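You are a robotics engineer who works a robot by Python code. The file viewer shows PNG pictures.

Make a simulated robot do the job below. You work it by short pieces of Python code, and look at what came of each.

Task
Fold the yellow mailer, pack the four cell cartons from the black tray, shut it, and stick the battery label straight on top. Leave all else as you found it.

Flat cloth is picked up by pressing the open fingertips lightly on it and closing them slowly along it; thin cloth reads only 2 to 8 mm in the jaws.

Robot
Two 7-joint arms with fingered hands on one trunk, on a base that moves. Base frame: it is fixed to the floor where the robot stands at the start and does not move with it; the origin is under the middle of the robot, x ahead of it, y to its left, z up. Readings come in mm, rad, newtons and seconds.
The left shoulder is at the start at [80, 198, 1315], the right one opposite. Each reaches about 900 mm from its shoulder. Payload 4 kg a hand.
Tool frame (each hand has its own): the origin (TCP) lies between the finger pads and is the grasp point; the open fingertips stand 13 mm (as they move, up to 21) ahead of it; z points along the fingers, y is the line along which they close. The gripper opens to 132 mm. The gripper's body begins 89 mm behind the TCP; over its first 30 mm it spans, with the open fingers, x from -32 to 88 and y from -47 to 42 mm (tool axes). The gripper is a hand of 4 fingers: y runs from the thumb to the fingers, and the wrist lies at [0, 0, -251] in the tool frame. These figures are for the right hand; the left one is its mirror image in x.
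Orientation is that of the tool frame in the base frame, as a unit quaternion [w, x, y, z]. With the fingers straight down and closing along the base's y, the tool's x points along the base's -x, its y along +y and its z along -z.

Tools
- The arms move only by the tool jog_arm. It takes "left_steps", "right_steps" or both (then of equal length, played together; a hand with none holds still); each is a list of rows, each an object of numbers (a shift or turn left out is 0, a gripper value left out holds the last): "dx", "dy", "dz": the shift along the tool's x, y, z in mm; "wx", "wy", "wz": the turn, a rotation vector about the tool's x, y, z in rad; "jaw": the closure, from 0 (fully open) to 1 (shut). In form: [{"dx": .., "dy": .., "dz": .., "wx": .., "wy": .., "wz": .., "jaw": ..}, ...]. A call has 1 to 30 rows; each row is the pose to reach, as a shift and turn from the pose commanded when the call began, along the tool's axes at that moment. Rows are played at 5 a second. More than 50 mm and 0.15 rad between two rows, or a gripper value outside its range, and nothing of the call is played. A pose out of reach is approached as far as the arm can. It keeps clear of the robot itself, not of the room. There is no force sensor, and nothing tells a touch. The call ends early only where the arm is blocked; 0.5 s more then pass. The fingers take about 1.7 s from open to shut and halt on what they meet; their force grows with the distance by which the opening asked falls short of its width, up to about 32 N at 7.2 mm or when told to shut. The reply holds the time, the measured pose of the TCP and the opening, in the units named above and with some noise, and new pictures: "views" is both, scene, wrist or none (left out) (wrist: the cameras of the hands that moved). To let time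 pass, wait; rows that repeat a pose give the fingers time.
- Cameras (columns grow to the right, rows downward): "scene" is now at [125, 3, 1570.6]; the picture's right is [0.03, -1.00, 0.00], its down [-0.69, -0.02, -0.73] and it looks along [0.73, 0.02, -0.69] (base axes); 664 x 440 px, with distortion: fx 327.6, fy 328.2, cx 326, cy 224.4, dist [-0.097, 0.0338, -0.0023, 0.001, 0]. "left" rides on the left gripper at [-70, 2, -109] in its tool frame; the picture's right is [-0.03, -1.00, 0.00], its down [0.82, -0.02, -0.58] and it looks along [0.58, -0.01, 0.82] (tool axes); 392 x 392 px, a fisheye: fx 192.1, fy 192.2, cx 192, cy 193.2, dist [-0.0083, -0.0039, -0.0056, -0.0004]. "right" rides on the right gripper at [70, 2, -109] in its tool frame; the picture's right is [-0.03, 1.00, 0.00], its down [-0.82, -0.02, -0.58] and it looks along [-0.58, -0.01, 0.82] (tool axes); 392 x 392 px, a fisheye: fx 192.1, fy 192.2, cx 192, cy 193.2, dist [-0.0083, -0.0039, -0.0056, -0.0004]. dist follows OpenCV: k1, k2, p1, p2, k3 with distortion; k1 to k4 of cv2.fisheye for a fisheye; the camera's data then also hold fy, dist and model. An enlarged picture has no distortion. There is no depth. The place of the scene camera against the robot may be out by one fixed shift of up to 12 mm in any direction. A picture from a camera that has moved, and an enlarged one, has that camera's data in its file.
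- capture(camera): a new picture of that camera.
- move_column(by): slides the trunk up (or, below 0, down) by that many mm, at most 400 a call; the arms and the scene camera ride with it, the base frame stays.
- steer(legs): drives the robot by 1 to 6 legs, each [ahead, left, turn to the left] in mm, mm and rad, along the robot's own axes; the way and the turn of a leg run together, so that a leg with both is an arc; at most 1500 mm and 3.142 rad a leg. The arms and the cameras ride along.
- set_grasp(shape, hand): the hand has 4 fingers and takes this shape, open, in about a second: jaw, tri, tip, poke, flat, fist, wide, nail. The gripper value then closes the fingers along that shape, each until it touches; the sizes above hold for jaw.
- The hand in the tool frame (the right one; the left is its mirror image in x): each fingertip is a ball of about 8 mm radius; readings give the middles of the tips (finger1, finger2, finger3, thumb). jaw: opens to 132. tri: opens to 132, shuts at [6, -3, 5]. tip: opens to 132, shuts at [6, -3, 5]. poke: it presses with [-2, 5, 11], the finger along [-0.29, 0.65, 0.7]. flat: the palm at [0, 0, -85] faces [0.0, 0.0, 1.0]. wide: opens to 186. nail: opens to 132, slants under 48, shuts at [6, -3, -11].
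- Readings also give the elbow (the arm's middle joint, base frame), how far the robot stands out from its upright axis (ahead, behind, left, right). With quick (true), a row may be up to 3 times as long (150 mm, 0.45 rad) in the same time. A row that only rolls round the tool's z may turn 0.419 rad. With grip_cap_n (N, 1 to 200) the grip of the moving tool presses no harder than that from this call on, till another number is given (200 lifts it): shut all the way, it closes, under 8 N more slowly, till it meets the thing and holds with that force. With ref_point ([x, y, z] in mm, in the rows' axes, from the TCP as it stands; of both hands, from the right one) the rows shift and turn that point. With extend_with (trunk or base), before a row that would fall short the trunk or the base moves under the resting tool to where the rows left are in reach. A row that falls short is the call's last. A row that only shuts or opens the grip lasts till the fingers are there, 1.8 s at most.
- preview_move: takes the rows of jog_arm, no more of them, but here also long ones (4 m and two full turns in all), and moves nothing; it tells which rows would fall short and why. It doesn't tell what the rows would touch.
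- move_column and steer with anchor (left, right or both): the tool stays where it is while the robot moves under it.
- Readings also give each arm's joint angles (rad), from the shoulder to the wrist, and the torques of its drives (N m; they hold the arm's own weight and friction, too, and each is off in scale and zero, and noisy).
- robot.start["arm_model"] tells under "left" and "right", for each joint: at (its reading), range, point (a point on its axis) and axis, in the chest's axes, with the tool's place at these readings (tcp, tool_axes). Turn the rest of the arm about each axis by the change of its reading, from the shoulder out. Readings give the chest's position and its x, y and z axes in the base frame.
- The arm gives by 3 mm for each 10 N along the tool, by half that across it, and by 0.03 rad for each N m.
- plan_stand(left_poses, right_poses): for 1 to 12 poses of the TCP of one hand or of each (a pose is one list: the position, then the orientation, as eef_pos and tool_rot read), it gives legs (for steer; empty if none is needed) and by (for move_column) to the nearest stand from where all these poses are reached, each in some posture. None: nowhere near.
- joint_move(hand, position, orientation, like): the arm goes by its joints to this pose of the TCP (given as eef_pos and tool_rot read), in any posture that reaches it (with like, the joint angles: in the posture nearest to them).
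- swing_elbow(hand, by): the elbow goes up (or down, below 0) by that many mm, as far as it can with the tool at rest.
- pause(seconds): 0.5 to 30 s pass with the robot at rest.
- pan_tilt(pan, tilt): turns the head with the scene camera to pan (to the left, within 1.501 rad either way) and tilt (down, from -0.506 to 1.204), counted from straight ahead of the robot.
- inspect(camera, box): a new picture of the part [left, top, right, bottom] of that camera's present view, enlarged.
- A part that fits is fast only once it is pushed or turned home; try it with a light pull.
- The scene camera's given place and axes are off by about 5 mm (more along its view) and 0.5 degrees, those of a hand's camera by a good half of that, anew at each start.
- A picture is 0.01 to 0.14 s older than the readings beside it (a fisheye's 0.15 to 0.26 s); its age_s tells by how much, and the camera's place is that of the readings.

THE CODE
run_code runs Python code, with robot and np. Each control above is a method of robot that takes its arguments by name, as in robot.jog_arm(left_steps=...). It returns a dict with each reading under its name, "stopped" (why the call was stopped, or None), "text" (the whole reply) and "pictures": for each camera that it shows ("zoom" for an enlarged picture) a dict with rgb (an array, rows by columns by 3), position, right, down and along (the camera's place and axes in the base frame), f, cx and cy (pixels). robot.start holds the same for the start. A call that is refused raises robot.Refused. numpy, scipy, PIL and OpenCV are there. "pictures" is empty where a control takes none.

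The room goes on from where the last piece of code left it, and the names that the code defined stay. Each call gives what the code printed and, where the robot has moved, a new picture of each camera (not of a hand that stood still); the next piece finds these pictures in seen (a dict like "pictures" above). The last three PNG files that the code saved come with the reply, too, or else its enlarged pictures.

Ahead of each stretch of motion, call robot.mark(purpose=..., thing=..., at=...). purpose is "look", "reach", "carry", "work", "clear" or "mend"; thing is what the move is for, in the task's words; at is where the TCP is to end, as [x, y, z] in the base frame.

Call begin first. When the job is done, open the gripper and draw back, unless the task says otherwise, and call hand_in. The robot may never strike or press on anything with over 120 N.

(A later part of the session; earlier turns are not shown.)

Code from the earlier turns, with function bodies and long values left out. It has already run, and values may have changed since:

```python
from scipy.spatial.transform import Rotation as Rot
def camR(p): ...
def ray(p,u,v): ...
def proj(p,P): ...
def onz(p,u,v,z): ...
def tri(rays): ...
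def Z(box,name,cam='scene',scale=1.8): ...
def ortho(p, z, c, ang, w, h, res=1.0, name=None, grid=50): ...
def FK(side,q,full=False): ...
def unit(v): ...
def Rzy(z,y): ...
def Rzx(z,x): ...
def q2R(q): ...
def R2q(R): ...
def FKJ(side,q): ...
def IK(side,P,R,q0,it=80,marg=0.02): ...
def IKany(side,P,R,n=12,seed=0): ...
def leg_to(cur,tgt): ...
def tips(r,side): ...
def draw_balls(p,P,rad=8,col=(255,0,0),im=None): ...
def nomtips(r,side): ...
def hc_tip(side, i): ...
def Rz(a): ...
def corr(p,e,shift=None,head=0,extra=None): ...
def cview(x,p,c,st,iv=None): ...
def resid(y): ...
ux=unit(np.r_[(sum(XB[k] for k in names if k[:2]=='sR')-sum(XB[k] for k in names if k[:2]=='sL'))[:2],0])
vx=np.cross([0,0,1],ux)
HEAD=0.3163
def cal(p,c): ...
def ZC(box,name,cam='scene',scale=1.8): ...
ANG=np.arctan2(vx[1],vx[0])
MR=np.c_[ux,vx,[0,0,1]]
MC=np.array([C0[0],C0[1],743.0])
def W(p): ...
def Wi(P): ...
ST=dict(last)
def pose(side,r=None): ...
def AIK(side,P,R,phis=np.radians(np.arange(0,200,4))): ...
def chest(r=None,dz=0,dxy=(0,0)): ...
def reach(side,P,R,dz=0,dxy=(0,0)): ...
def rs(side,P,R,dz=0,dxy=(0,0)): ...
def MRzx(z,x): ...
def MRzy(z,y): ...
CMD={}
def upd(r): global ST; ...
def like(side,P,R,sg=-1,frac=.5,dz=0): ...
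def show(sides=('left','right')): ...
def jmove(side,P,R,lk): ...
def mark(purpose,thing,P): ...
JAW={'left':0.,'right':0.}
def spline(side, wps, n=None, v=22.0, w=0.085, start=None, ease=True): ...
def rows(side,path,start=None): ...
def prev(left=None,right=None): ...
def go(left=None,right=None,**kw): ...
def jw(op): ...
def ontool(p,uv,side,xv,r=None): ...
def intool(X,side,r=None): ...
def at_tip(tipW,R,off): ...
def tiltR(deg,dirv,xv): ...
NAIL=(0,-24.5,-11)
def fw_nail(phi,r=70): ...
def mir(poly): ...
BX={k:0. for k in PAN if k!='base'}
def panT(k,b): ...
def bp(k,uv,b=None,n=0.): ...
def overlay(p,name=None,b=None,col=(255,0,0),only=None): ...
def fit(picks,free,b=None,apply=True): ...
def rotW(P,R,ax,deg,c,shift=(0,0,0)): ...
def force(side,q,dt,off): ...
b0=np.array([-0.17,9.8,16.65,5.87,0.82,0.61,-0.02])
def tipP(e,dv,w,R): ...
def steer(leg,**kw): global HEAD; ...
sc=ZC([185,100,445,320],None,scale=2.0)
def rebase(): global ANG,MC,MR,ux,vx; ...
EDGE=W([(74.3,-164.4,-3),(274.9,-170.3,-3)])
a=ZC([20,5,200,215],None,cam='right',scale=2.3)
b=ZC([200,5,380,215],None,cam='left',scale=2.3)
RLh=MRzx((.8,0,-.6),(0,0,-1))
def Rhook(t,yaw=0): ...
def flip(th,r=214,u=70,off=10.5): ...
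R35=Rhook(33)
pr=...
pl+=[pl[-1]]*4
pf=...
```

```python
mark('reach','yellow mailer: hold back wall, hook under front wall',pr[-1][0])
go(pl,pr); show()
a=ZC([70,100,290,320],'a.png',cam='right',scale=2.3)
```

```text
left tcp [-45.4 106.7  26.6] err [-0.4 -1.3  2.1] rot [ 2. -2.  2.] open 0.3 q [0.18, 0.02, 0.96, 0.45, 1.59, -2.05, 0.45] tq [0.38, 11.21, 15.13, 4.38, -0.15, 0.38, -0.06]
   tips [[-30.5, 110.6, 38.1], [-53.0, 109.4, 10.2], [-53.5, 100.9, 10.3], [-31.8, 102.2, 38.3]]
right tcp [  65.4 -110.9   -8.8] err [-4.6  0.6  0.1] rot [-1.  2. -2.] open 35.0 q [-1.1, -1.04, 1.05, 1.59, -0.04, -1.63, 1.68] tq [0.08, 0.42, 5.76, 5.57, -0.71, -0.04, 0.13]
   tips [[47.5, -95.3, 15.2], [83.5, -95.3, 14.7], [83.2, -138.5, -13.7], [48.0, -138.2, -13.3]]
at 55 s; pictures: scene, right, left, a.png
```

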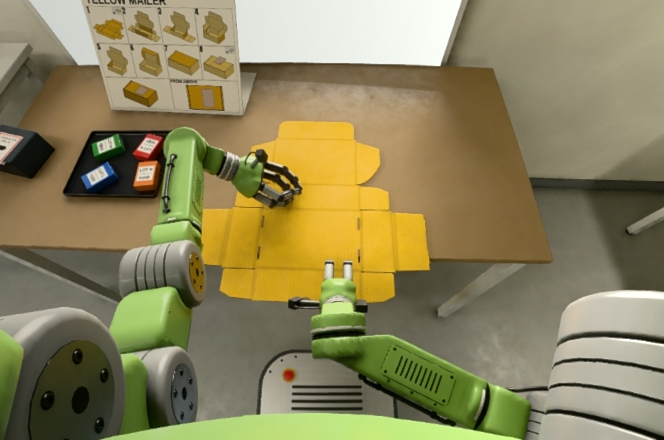

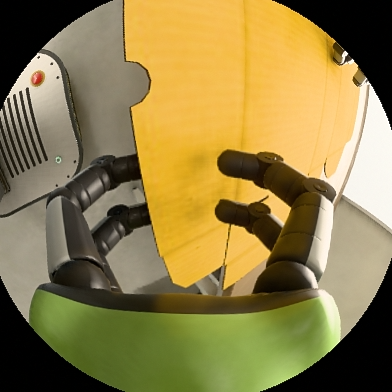

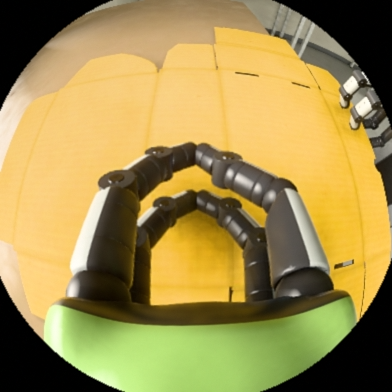

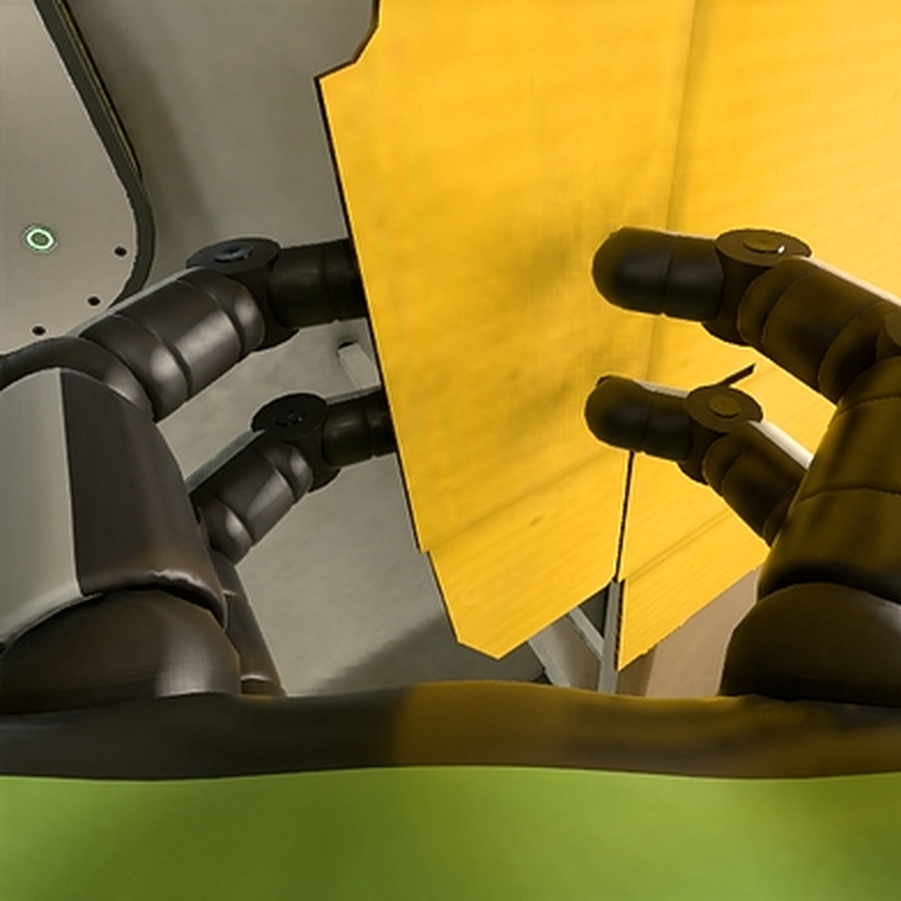

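```python
def sync(side,g=0.6):
    P,R=pose(side); P0,R0=CMD[side]
    CMD[side]=(P0+g*(P-P0),Rot.from_rotvec(Rot.from_matrix(R@R0.T).as_rotvec()*g*0.5).as_matrix()@R0)
sync('right',.5)
pf=spline('right',[(at_tip(flip(th,u=68),Rhook(t),NAIL),Rhook(t)) for th,t in((1,33),(10,33),(20,32),(30,31),(40,30),(50,30),(58,30))],n=14)
pl=spline('left',[(W((-45,108,22.5)),)],n=2)
mark('work','yellow mailer: break the back crease',pf[-1][0])
go(pl,pf); show()
BX['pitch']=58; BX['B']=58
sc=ZC([185,100,445,320],None,scale=2.0); overlay(sc,'a.png')
```

```text
left tcp [-44.7 108.7  28.4] err [0.3 0.7 5.9] rot [ 5. -5.  2.] open 0.3 q [0.18, 0.02, 0.99, 0.43, 1.59, -2.04, 0.44] tq [1.52, 9.52, 11.95, 3.59, -1.22, -0.51, -0.07]
   tips [[-29.9, 112.6, 39.9], [-52.3, 111.5, 12.0], [-52.7, 103.0, 12.0], [-31.2, 104.2, 40.1]]
right tcp [ 71.6 -19.1 182.4] err [ 3.6 -0.   3.8] rot [5. 2. 4.] open 35.9 q [-0.72, -0.95, 1.5, 1.61, 0.4, -2.17, 1.38] tq [0.54, 4.26, 8.92, 6.06, -0.78, 0.1, 0.12]
   tips [[53.6, -2.5, 205.6], [89.6, -2.3, 205.1], [89.5, -46.8, 178.8], [54.3, -46.7, 179.2]]
at 58 s; pictures: scene, right, a.png
```

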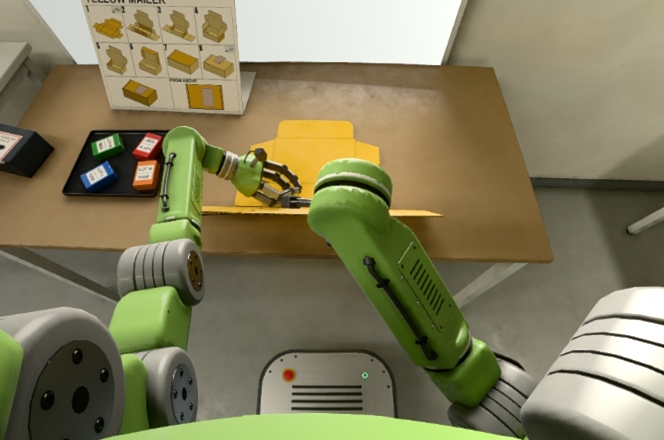

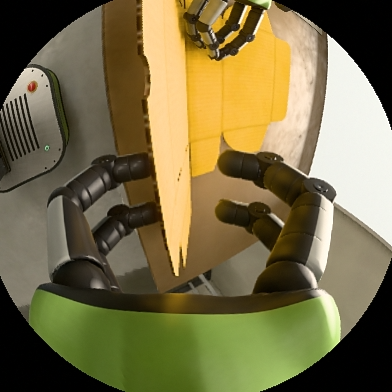

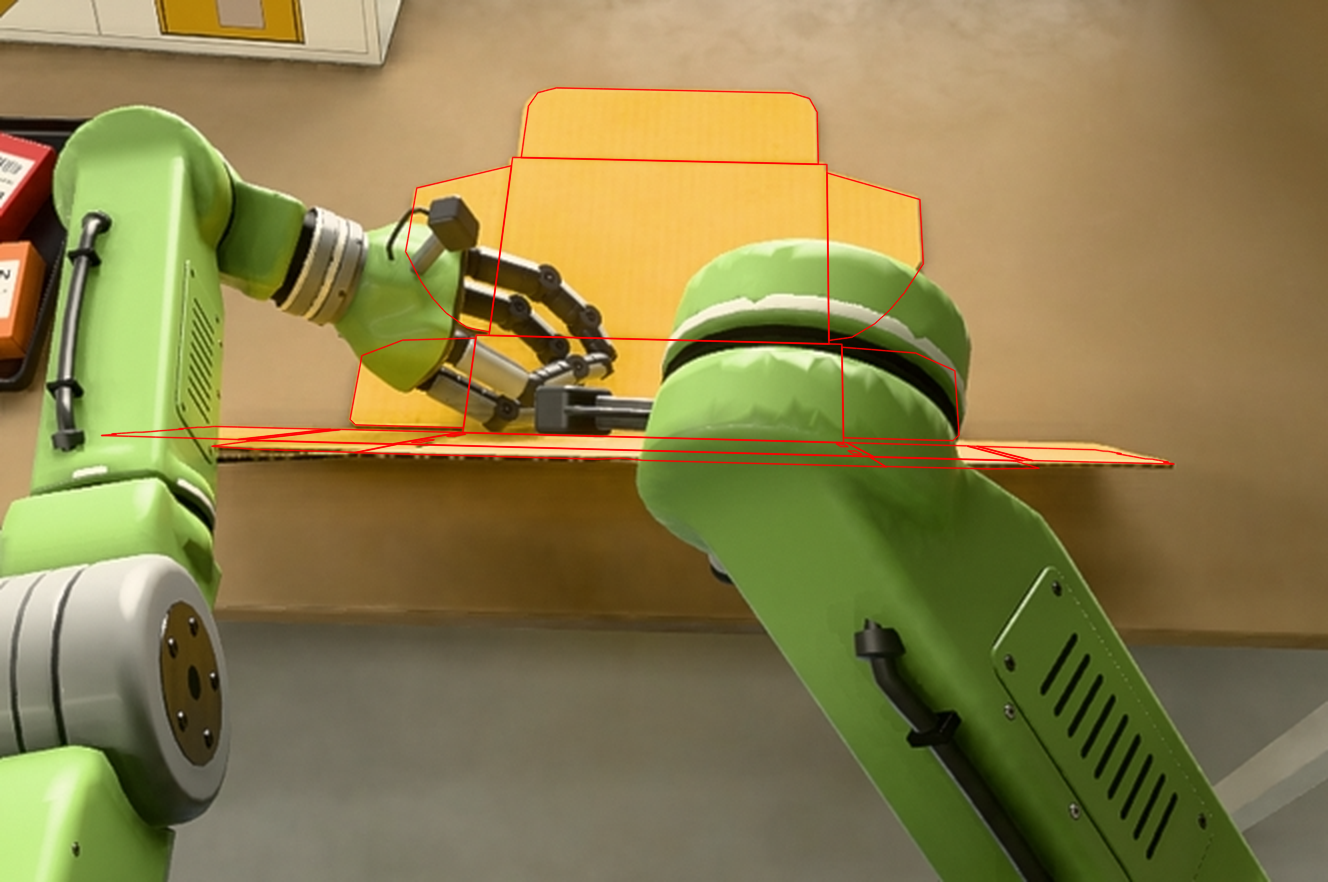

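```python
pf=spline('right',[(at_tip(flip(th,u=68),Rhook(t),NAIL),Rhook(t)) for th,t in((50,30),(44,30),(38,30))],n=5)
mark('work','yellow mailer: lay the base down again',pf[-1][0])
go(None,pf); show()
BX['pitch']=39; BX['B']=39
sc=ZC([185,100,445,320],None,scale=2.0); overlay(sc,'a.png')
```

```text
left tcp [-44.8 108.6  28.4] err [0.2 0.6 5.9] rot [ 5. -3. -0.] open 0.3 q [0.18, 0.01, 1.0, 0.43, 1.59, -2.05, 0.45] tq [1.05, 9.98, 12.39, 3.72, -1.1, -0.37, -0.09]
   tips [[-29.9, 112.5, 39.9], [-52.4, 111.4, 12.0], [-52.8, 102.9, 12.0], [-31.2, 104.1, 40.1]]
right tcp [ 69.2 -72.2 127.4] err [ 1.2 -0.3  1.2] rot [9. 5. 3.] open 35.9 q [-0.9, -1.08, 1.35, 1.74, 0.27, -2.05, 1.51] tq [0.43, 2.29, 7.68, 5.77, -0.5, 0.05, 0.1]
   tips [[51.3, -55.7, 150.7], [87.3, -55.5, 150.1], [86.9, -99.7, 122.4], [51.9, -99.8, 124.1]]
at 61 s; pictures: scene, right, a.png
```

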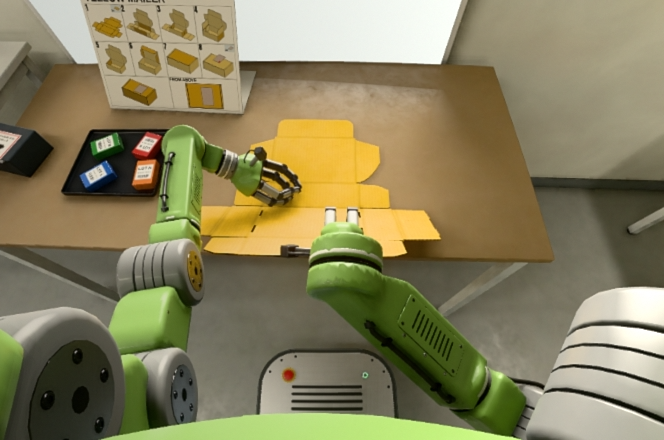

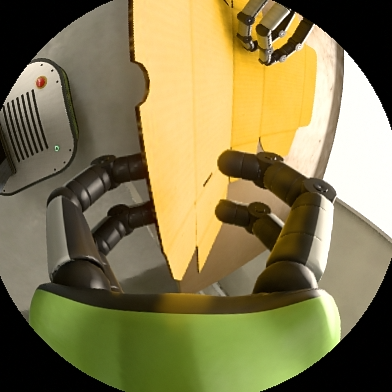

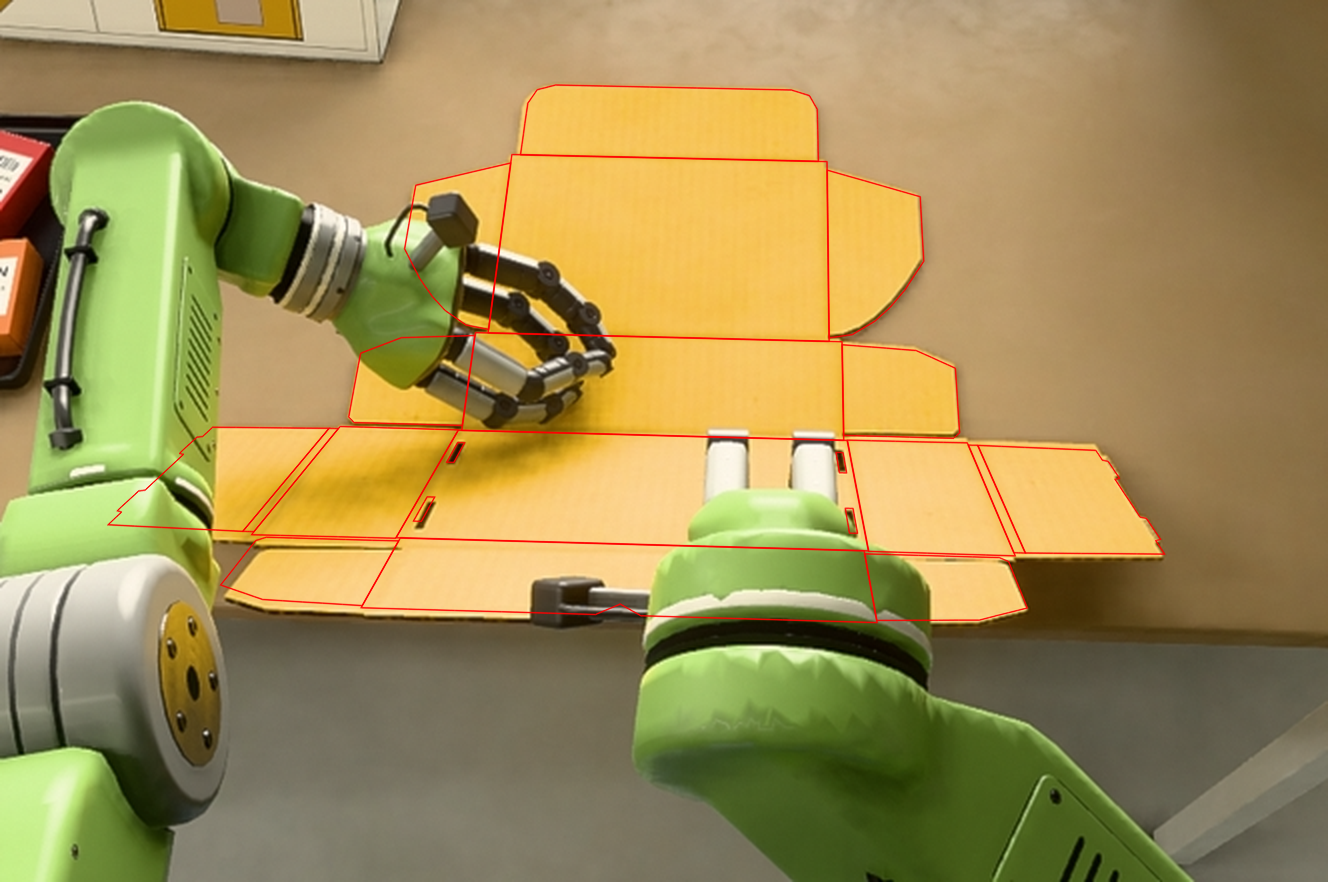

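```python
pf=spline('right',[(at_tip(flip(th,u=68),Rhook(t),NAIL),Rhook(t)) for th,t in((30,30),(22,30))],n=5)
go(None,pf); show()
BX['pitch']=23; BX['B']=23
sc=ZC([185,100,445,320],None,scale=2.0); overlay(sc,'a.png')
a=ZC([70,50,290,320],'b.png',cam='right',scale=2.3)
```

```text
left tcp [-44.9 108.6  28.3] err [0.1 0.6 5.8] rot [ 5. -3. -0.] open 0.3 q [0.18, 0.01, 1.0, 0.43, 1.59, -2.05, 0.45] tq [0.9, 9.9, 12.7, 3.69, -0.97, -0.3, -0.06]
   tips [[-29.9, 112.5, 39.8], [-52.5, 111.4, 11.9], [-52.9, 102.9, 11.9], [-31.3, 104.1, 40.0]]
right tcp [ 71.1 -98.6  74. ] err [3.1 0.6 0.8] rot [9. 5. 3.] open 35.5 q [-0.99, -1.11, 1.22, 1.75, 0.16, -1.9, 1.57] tq [0.95, 0.83, 6.89, 5.6, -0.5, -0.07, 0.07]
   tips [[53.1, -82.0, 97.3], [89.1, -81.9, 96.7], [88.8, -126.0, 69.0], [53.8, -126.2, 70.7]]
at 62 s; pictures: scene, right, a.png, b.png
```

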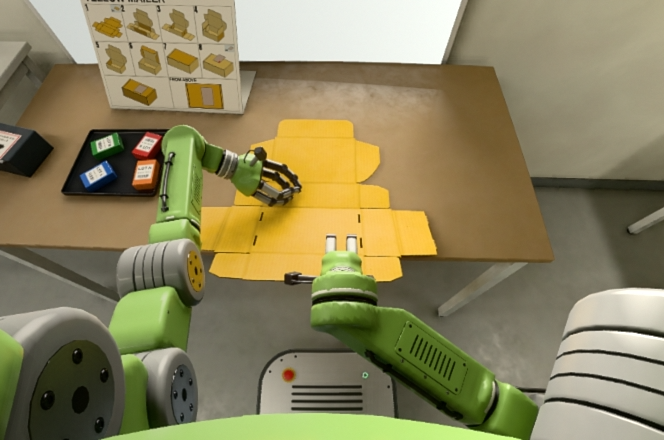

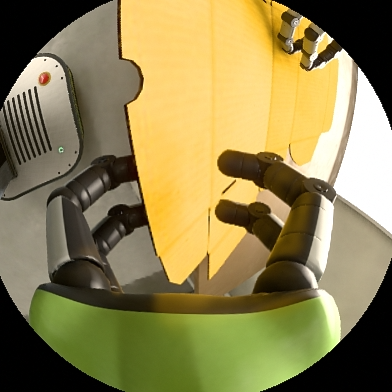

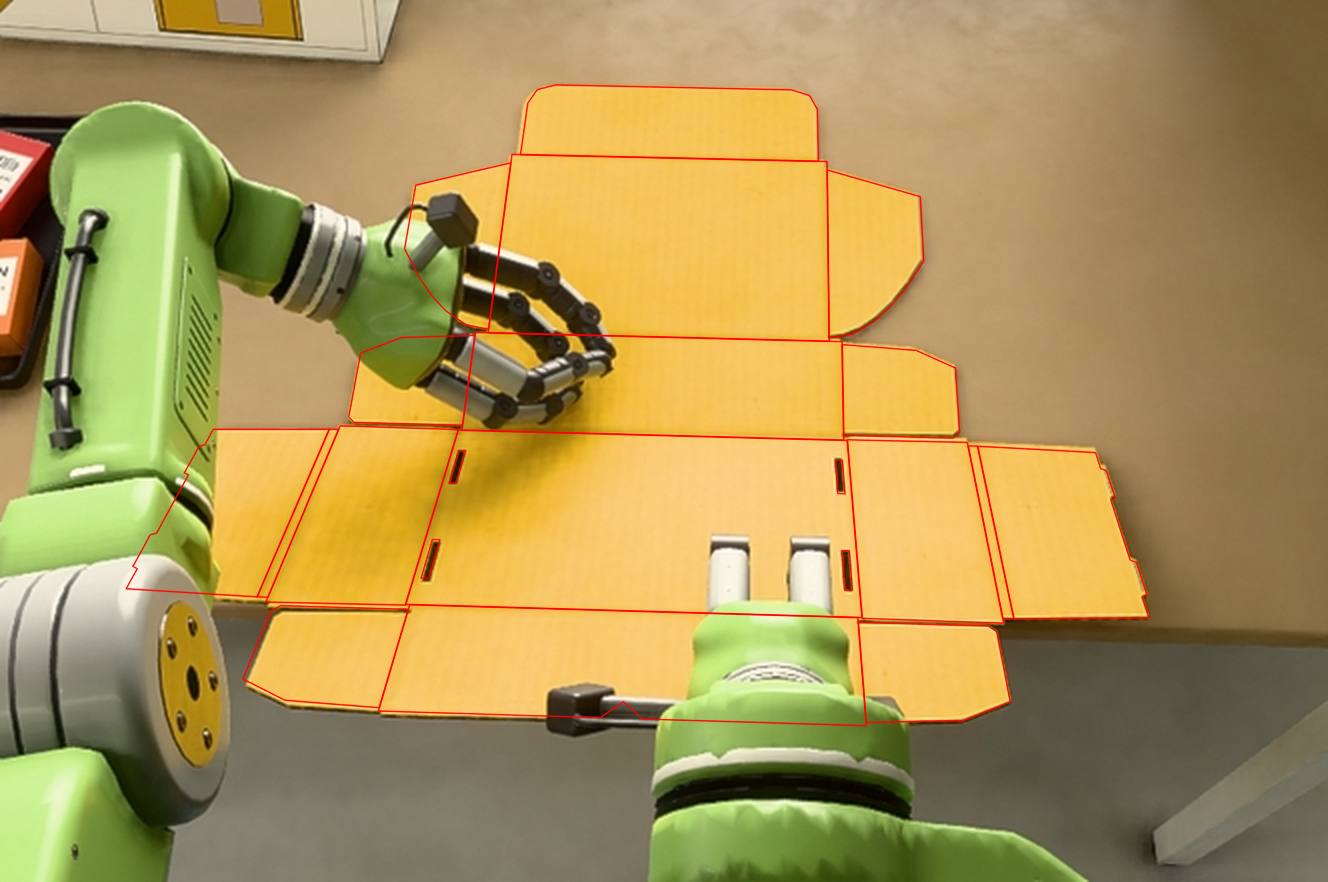

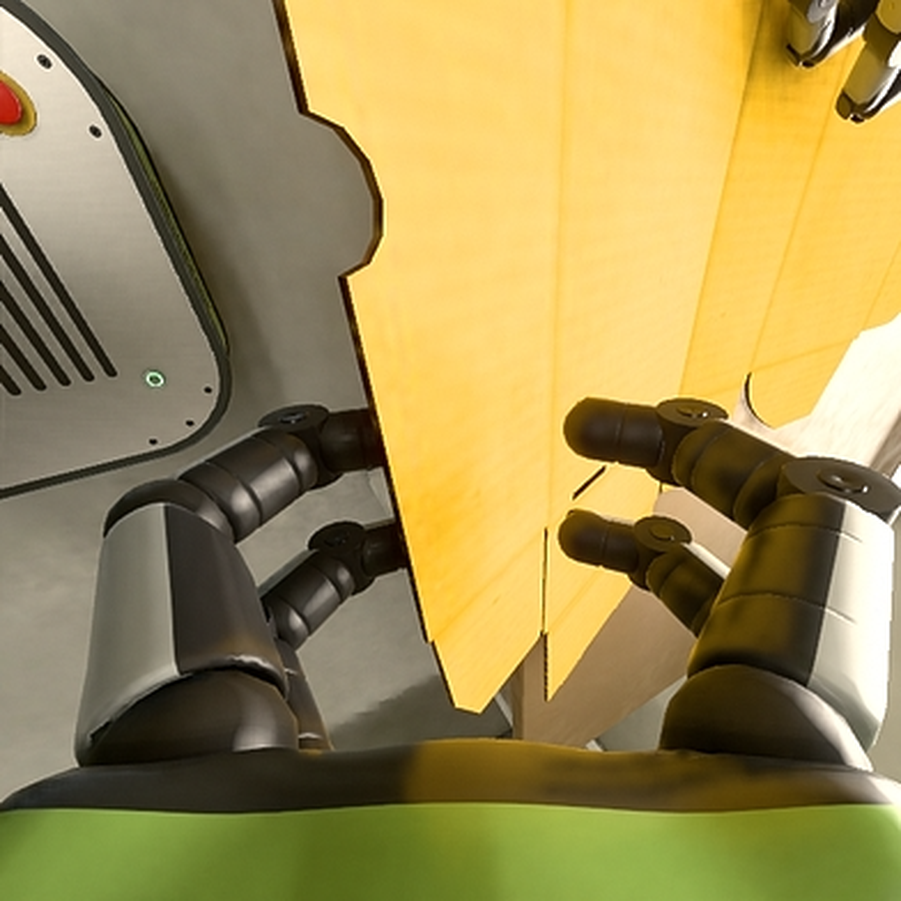

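```python
pk=[(sc,'base',(-114.4,56.2),(459,451)),(sc,'base',(-114.4,24.8),(455,484)),(sc,'base',(-114.4,-24.8),(435,540)),(sc,'base',(-114.4,-56.2),(427,580)),
(sc,'base',(114.4,56.2),(839,459)),(sc,'base',(114.4,24.8),(840,493)),(sc,'base',(114.4,-24.8),(846,551)),(sc,'base',(114.4,-56.2),(848,590)),
(sc,'F',(-118.3,-149),(380,714)),(sc,'eFR',(190,-131.3),(1012,701)),(sc,'eFR',(165.5,-144),(966,722)),(sc,'iR',(271.7,-70.7),(1147,618)),
(a,'F',(-10.4,-149),(307,112)),(a,'F',(10.4,-149),(345,277)),(a,'F',(118.3,-149),(428,640)),(a,'eFR',(165.5,-144),(455,708)),(a,'base',(117,-78),(545,528)),(a,'oR',(194.5,-77.6),(546,632)),(a,'iR',(271.7,-70.7),(549,700))]
b=fit(pk,['u','v','pitch','F','oR','eFR'],apply=False); overlay(a,'b.png',b)
print(ST['left_elbow'],Wi(ST['left_elbow']))
```

```text
{'u': 1.4, 'v': 1.5, 'pitch': 21.7, 'F': 0.4, 'oR': 0.2, 'eFR': 1.6} res [5, -2, 0, -2, 4, 0, 1, -1, 2, -1, 3, 0, 1, 0, 2, 1, 3, -1, 0, 0, -1, -1, 3, 1, 2, 0, -1, -8, -1, 2, -1, 0, 1, -2, -3, 5, -3, 4]
[448.3, -327.5, 995.3] [-179.3 -185.8  252.3]
at 62 s; pictures: b.png
```

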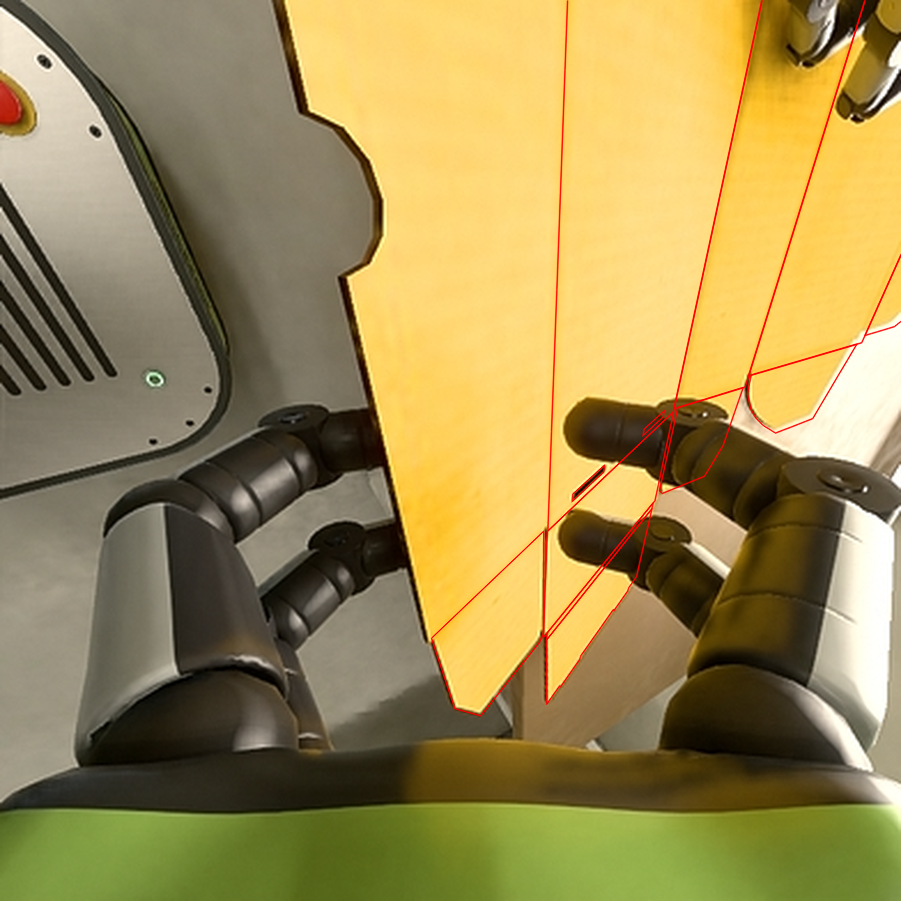

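```python
pf=spline('right',[(at_tip(flip(th,u=68),Rhook(t),NAIL),Rhook(t)) for th,t in((15,31),(8,33))],n=5)
go(None,pf); show()
BX.update(pitch=8,B=8,u=1,v=1)
sc=ZC([185,100,445,320],None,scale=2.0); overlay(sc,'a.png')
a=ZC([70,50,290,320],'b.png',cam='right',scale=2.3)
```

```text
left tcp [-44.9 108.5  28.2] err [0.1 0.5 5.7] rot [ 5. -3. -0.] open 0.3 q [0.18, 0.01, 1.0, 0.43, 1.59, -2.05, 0.45] tq [0.9, 10.21, 12.51, 3.96, -0.92, -0.27, -0.05]
   tips [[-30.0, 112.4, 39.7], [-52.5, 111.3, 11.8], [-52.9, 102.8, 11.8], [-31.3, 104.0, 39.9]]
right tcp [  69.6 -109.4   25.3] err [1.6 0.9 1.8] rot [ 2.  1. -2.] open 35.5 q [-1.09, -1.09, 1.1, 1.69, 0.02, -1.74, 1.66] tq [0.83, 0.18, 5.72, 5.85, -0.55, 0.0, 0.08]
   tips [[51.7, -93.8, 49.3], [87.7, -93.9, 48.8], [87.2, -136.7, 19.1], [52.2, -136.7, 20.7]]
at 64 s; pictures: scene, right, a.png, b.png
```

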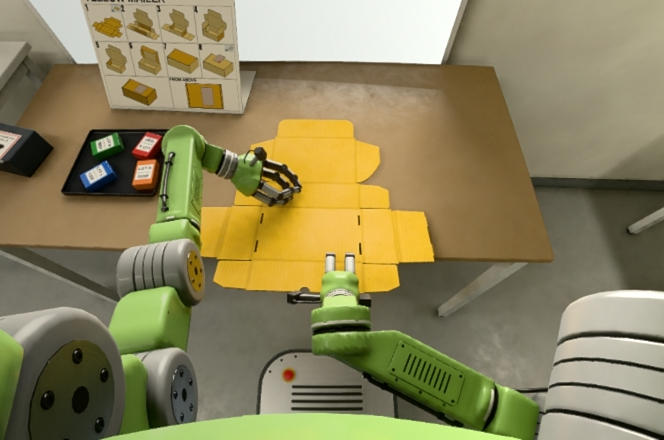

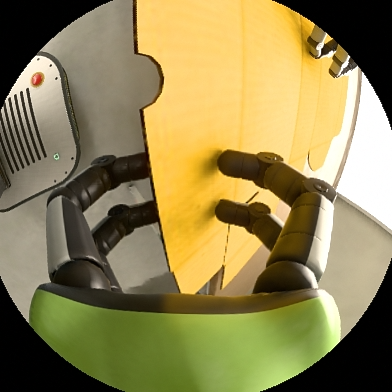

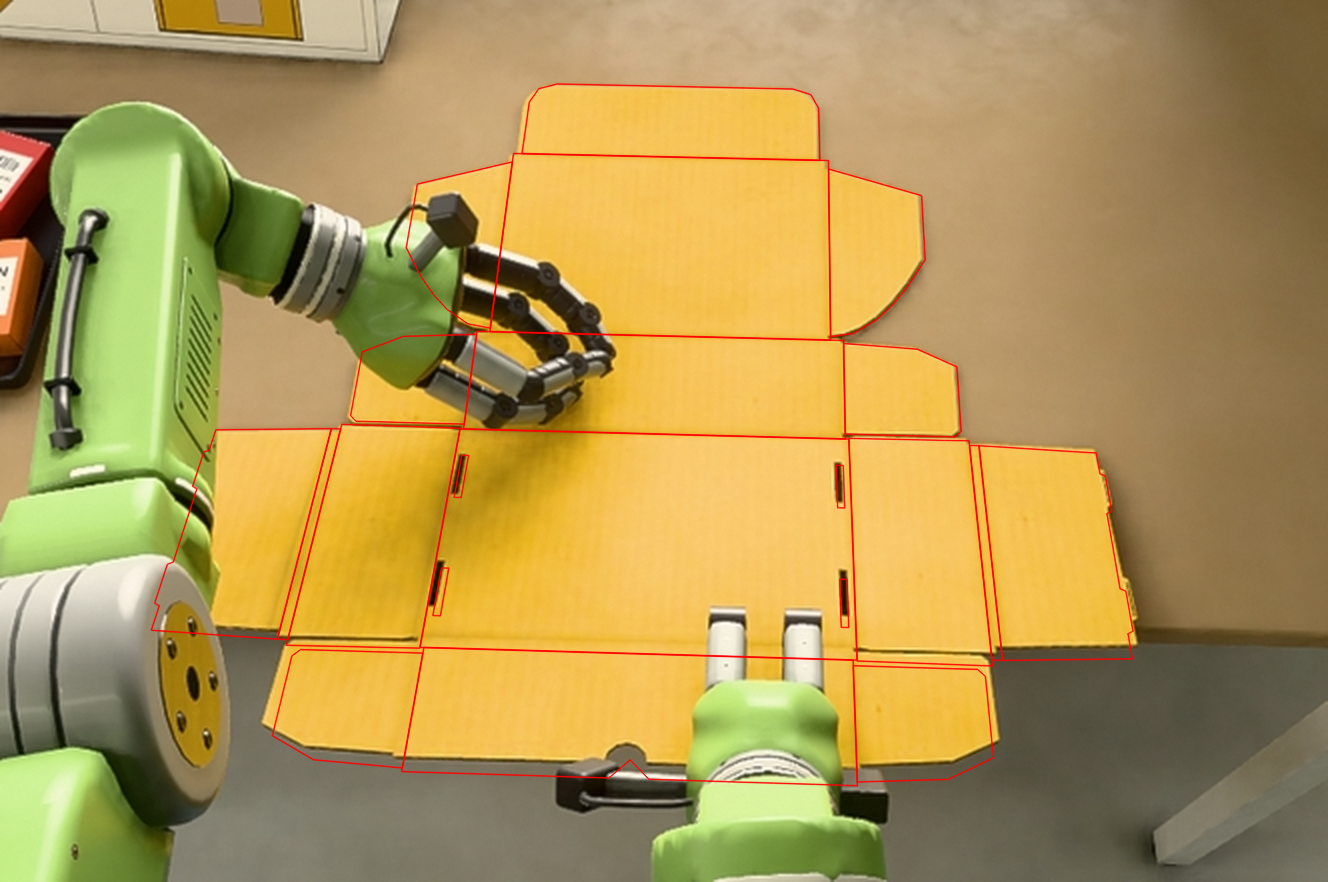

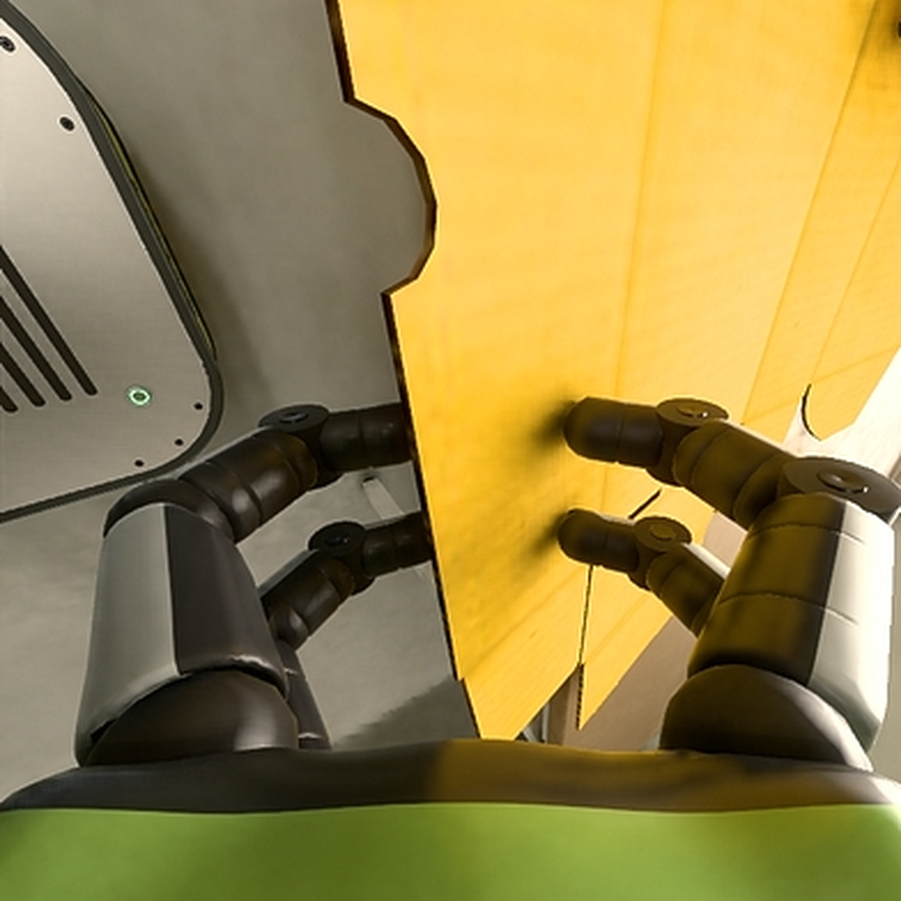

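```python
pl=spline('left',[(W((-42,100,48)),),(W((-25,52,46)),),(W((-25,48,22.5)),)],n=9)
mark('reach','yellow mailer: hold its base down',pl[-1][0])
go(pl); 
def fwp(th,r=60,u=72,off=10.5):
    a=np.radians(th); return np.array([u,-76.5-r*np.cos(a)-off*np.sin(a),r*np.sin(a)-off*np.cos(a)])
pr=spline('right',[(at_tip(fwp(th),Rhook(t),NAIL),Rhook(t)) for th,t in((40,30),(55,27),(70,24),(85,21),(100,18),(115,15),(130,15),(140,15))],n=13)
print(prev(None,pr))
show(); BX.update(pitch=0,B=18,F=28)
sc=ZC([185,80,445,320],None,scale=2.0); overlay(sc,'a.png')
```

```text
every row is in reach
right fingertips at the last pose, as now bent (base frame): [[703.0, -498.0, 804.0], [713.0, -532.0, 804.0], [665.0, -546.0, 790.0], [655.0, -512.0, 791.0]]
left tcp [-25.2  47.4  30.7] err [-0.2 -0.6  8.2] rot [ 6. -4.  3.] open 0.3 q [0.17, -0.33, 1.23, 0.58, 1.61, -2.06, 0.5] tq [1.2, 4.82, 9.15, 2.4, -2.1, -0.74, -0.04]
   tips [[-10.3, 51.2, 42.2], [-32.8, 50.2, 14.3], [-33.2, 41.6, 14.3], [-11.6, 42.8, 42.4]]
right tcp [  70.3 -110.7   24.1] err [ 2.3 -0.4  0.6] rot [4. 2. 0.] open 35.9 q [-1.09, -1.09, 1.1, 1.69, 0.01, -1.74, 1.66] tq [0.16, 1.44, 6.65, 6.22, -0.88, -0.11, 0.16]
   tips [[52.3, -95.2, 48.1], [88.3, -95.2, 47.6], [87.9, -138.0, 17.8], [52.9, -138.1, 19.5]]
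at 66 s; pictures: scene, left, a.png
```

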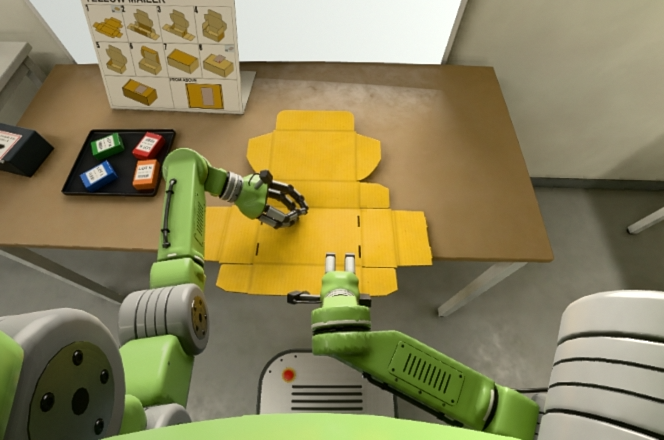

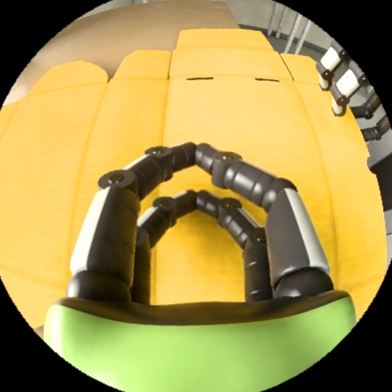

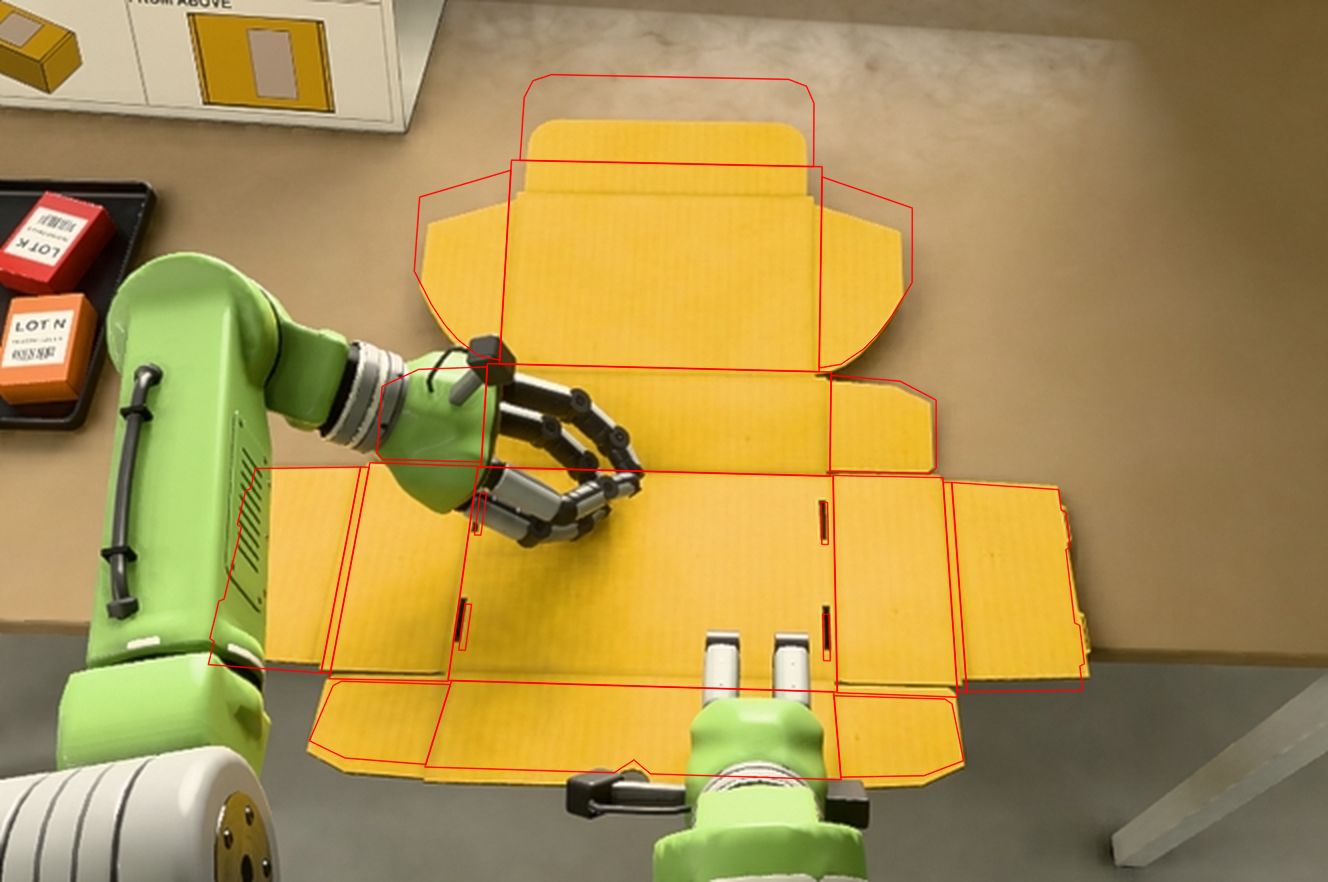

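```python
a=ZC([70,50,290,320],'b.png',cam='right',scale=2.3)
pk=[(sc,'base',(-114.4,-24.8),(464,598)),(sc,'base',(-114.4,-56.2),(458,643)),
(sc,'base',(114.4,56.2),(822,500)),(sc,'base',(114.4,24.8),(823,540)),(sc,'base',(114.4,-24.8),(826,606)),(sc,'base',(114.4,-56.2),(827,653)),
(sc,'F',(-118.3,-149),(424,783)),(sc,'eFR',(190,-131.3),(965,768)),(sc,'eFL',(-190,-131.3),(306,748)),(sc,'iR',(271.7,-70.7),(1089,676)),(sc,'iR',(271.7,70.7),(1059,486)),
(sc,'eBR',(190,131),(937,402)),(sc,'B',(118.3,149.3),(830,375)),(sc,'wR',(173.5,269.7),(902,232)),(sc,'wL',(-173.5,269.7),(427,225)),(sc,'lid',(110,299),(814,197)),(sc,'lid',(-110,299),(518,192)),(sc,'tuck',(0,365),(668,121))]
b=fit(pk,['u','v','yaw','pitch','F','B','lid','tuck'],apply=False); overlay(a,'b.png',b); overlay(sc,'a.png',b)
print(force('left',ST['left_joint angles'],np.array(ST['left_joint torques'])-b0,(22,0,10)))
```

```text
{'u': 0.6, 'v': 0.0, 'yaw': 0.3, 'pitch': 6.3, 'F': 4.8, 'B': 20.9, 'lid': -10.5, 'tuck': 4.1} res [0, 0, -1, -1, 1, 1, 2, 0, 1, 0, 1, -2, 1, -1, 0, -1, 1, 2, 1, 3, -2, 2, -4, -1, -2, -1, 0, 0, 1, -2, 0, 1, 0, 1, 1, 0]
(array([ 1.6,  0.1, 14.5]), [0.77, 0.19, -1.52, 0.29, 0.13, -0.01, -0.03])
at 66 s; pictures: b.png, a.png
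```

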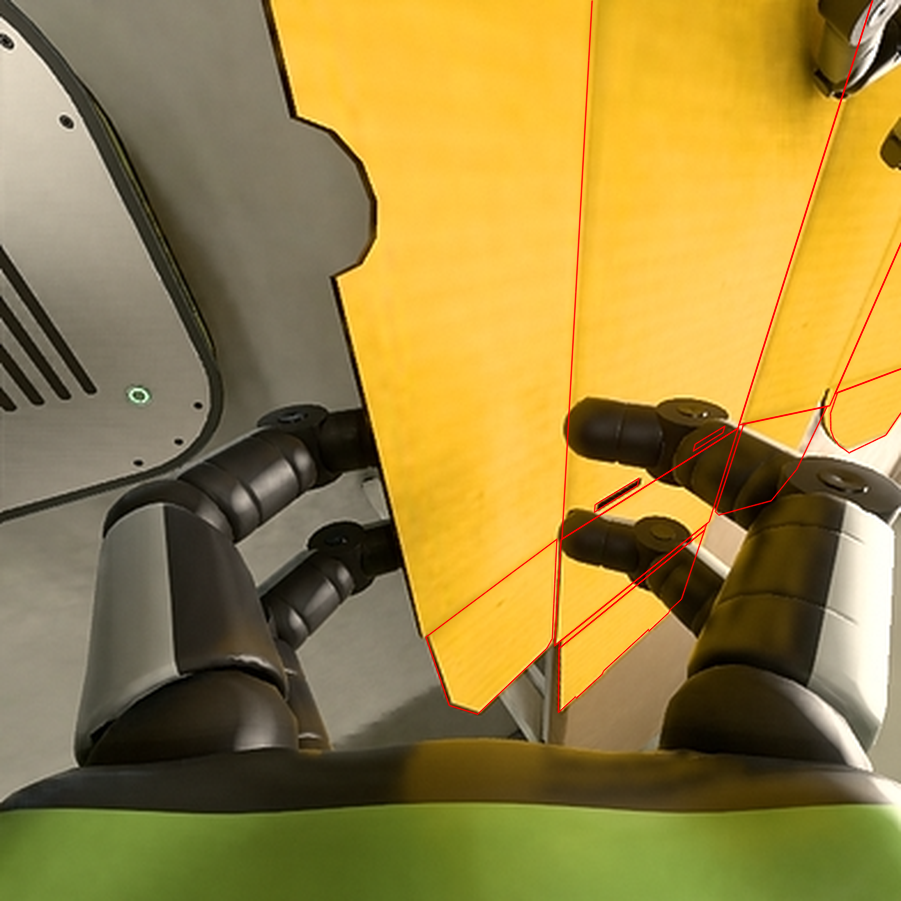

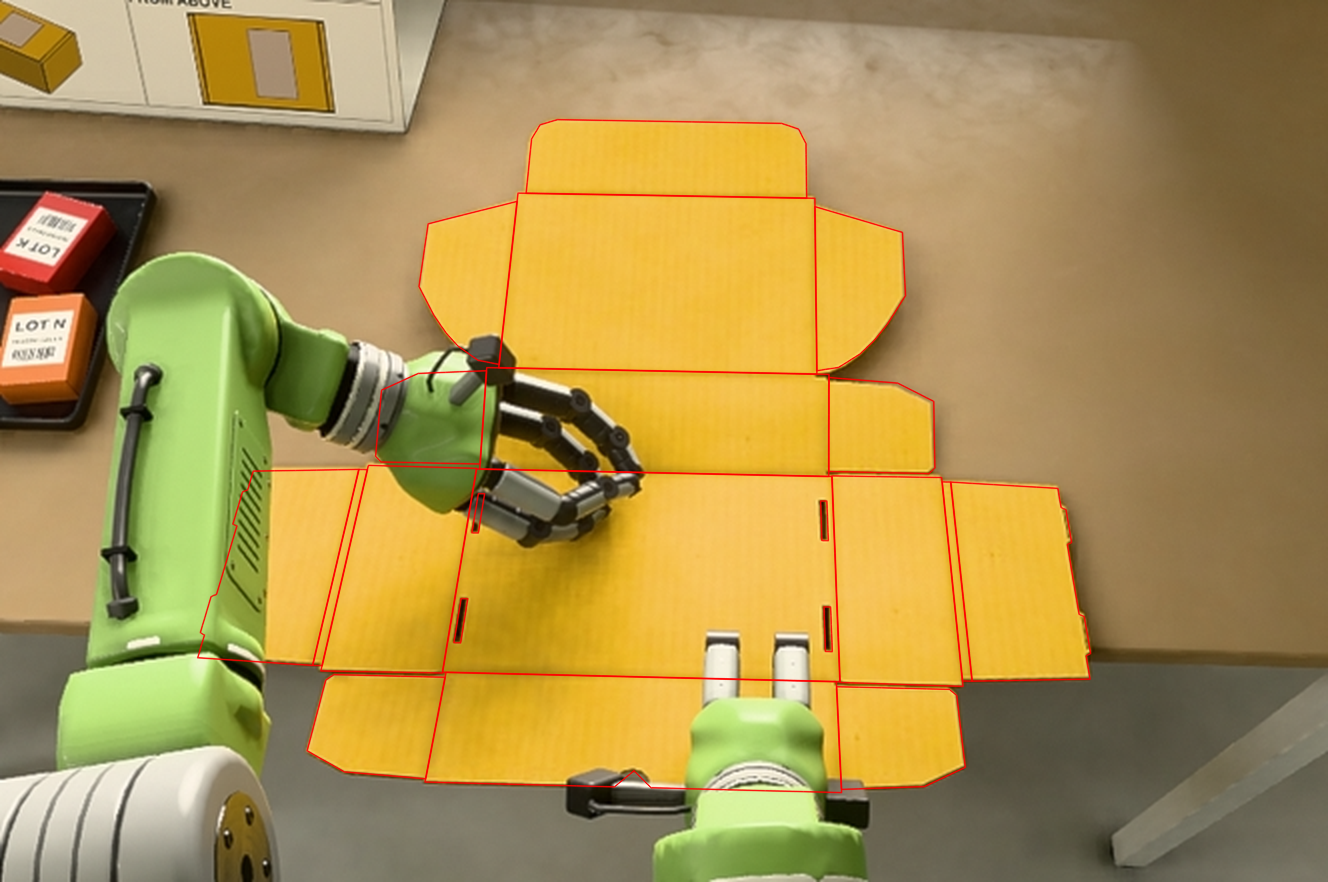

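```python
RLh2=MRzx((.79,-.14,-.6),(0,0,-1))
pl=spline('left',[(W((-25,44,40)),),(W((-25,12,42)),RLh2),(W((-25,8,21.5)),)],n=8)
pr=[(*CMD['right'],JAW['right'])]*8+spline('right',[(at_tip(fwp(th),Rhook(t),NAIL),Rhook(t)) for th,t in((40,30),(55,27),(70,24),(85,21),(100,18))],n=10)
pl+=[pl[-1]]*10
print(prev(pl,pr))
mark('work','yellow mailer: fold the front wall up',pr[-1][0])
go(pl,pr); show(); BX.update(b); BX.update(pitch=0,F=100)
sc=ZC([185,80,445,320],None,scale=2.0); overlay(sc,'a.png')
print(force('left',ST['left_joint angles'],np.array(ST['left_joint torques'])-b0,(22,0,10)))
```

```text
every row is in reach
left fingertips at the last pose, as now bent (base frame): [[682.0, -435.0, 776.0], [678.0, -413.0, 748.0], [669.0, -414.0, 748.0], [673.0, -435.0, 777.0]]
right fingertips at the last pose, as now bent (base frame): [[665.0, -509.0, 821.0], [675.0, -544.0, 821.0], [628.0, -557.0, 804.0], [617.0, -523.0, 805.0]]
left tcp [-25.7   7.1  26.8] err [-0.7 -0.9  5.3] rot [ 9. -3. -2.] open 0.3 q [0.16, -0.36, 1.28, 0.55, 1.68, -2.25, 0.48] tq [-0.59, 5.28, 10.42, 3.15, -0.96, -1.28, 0.01]
   tips [[-10.4, 8.2, 38.3], [-32.9, 12.2, 9.8], [-34.0, 4.0, 10.6], [-13.2, 0.2, 38.4]]
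right tcp [ 73.8 -49.9  59.1] err [ 1.8 -0.2  1.1] rot [ 6. -2.  5.] open 35.2 q [-0.68, -0.92, 1.33, 1.48, 0.47, -2.03, 1.34] tq [1.12, 5.18, 9.34, 6.08, -0.48, 0.44, 0.23]
   tips [[55.7, -28.9, 78.3], [91.7, -28.8, 77.9], [92.4, -77.5, 61.9], [56.5, -77.0, 62.0]]
(array([0.7, 6.2, 7.7]), [0.06, 0.8, -1.39, 0.49, 0.08, -0.12, -0.11])
at 70 s; pictures: scene, right, left, a.png
```

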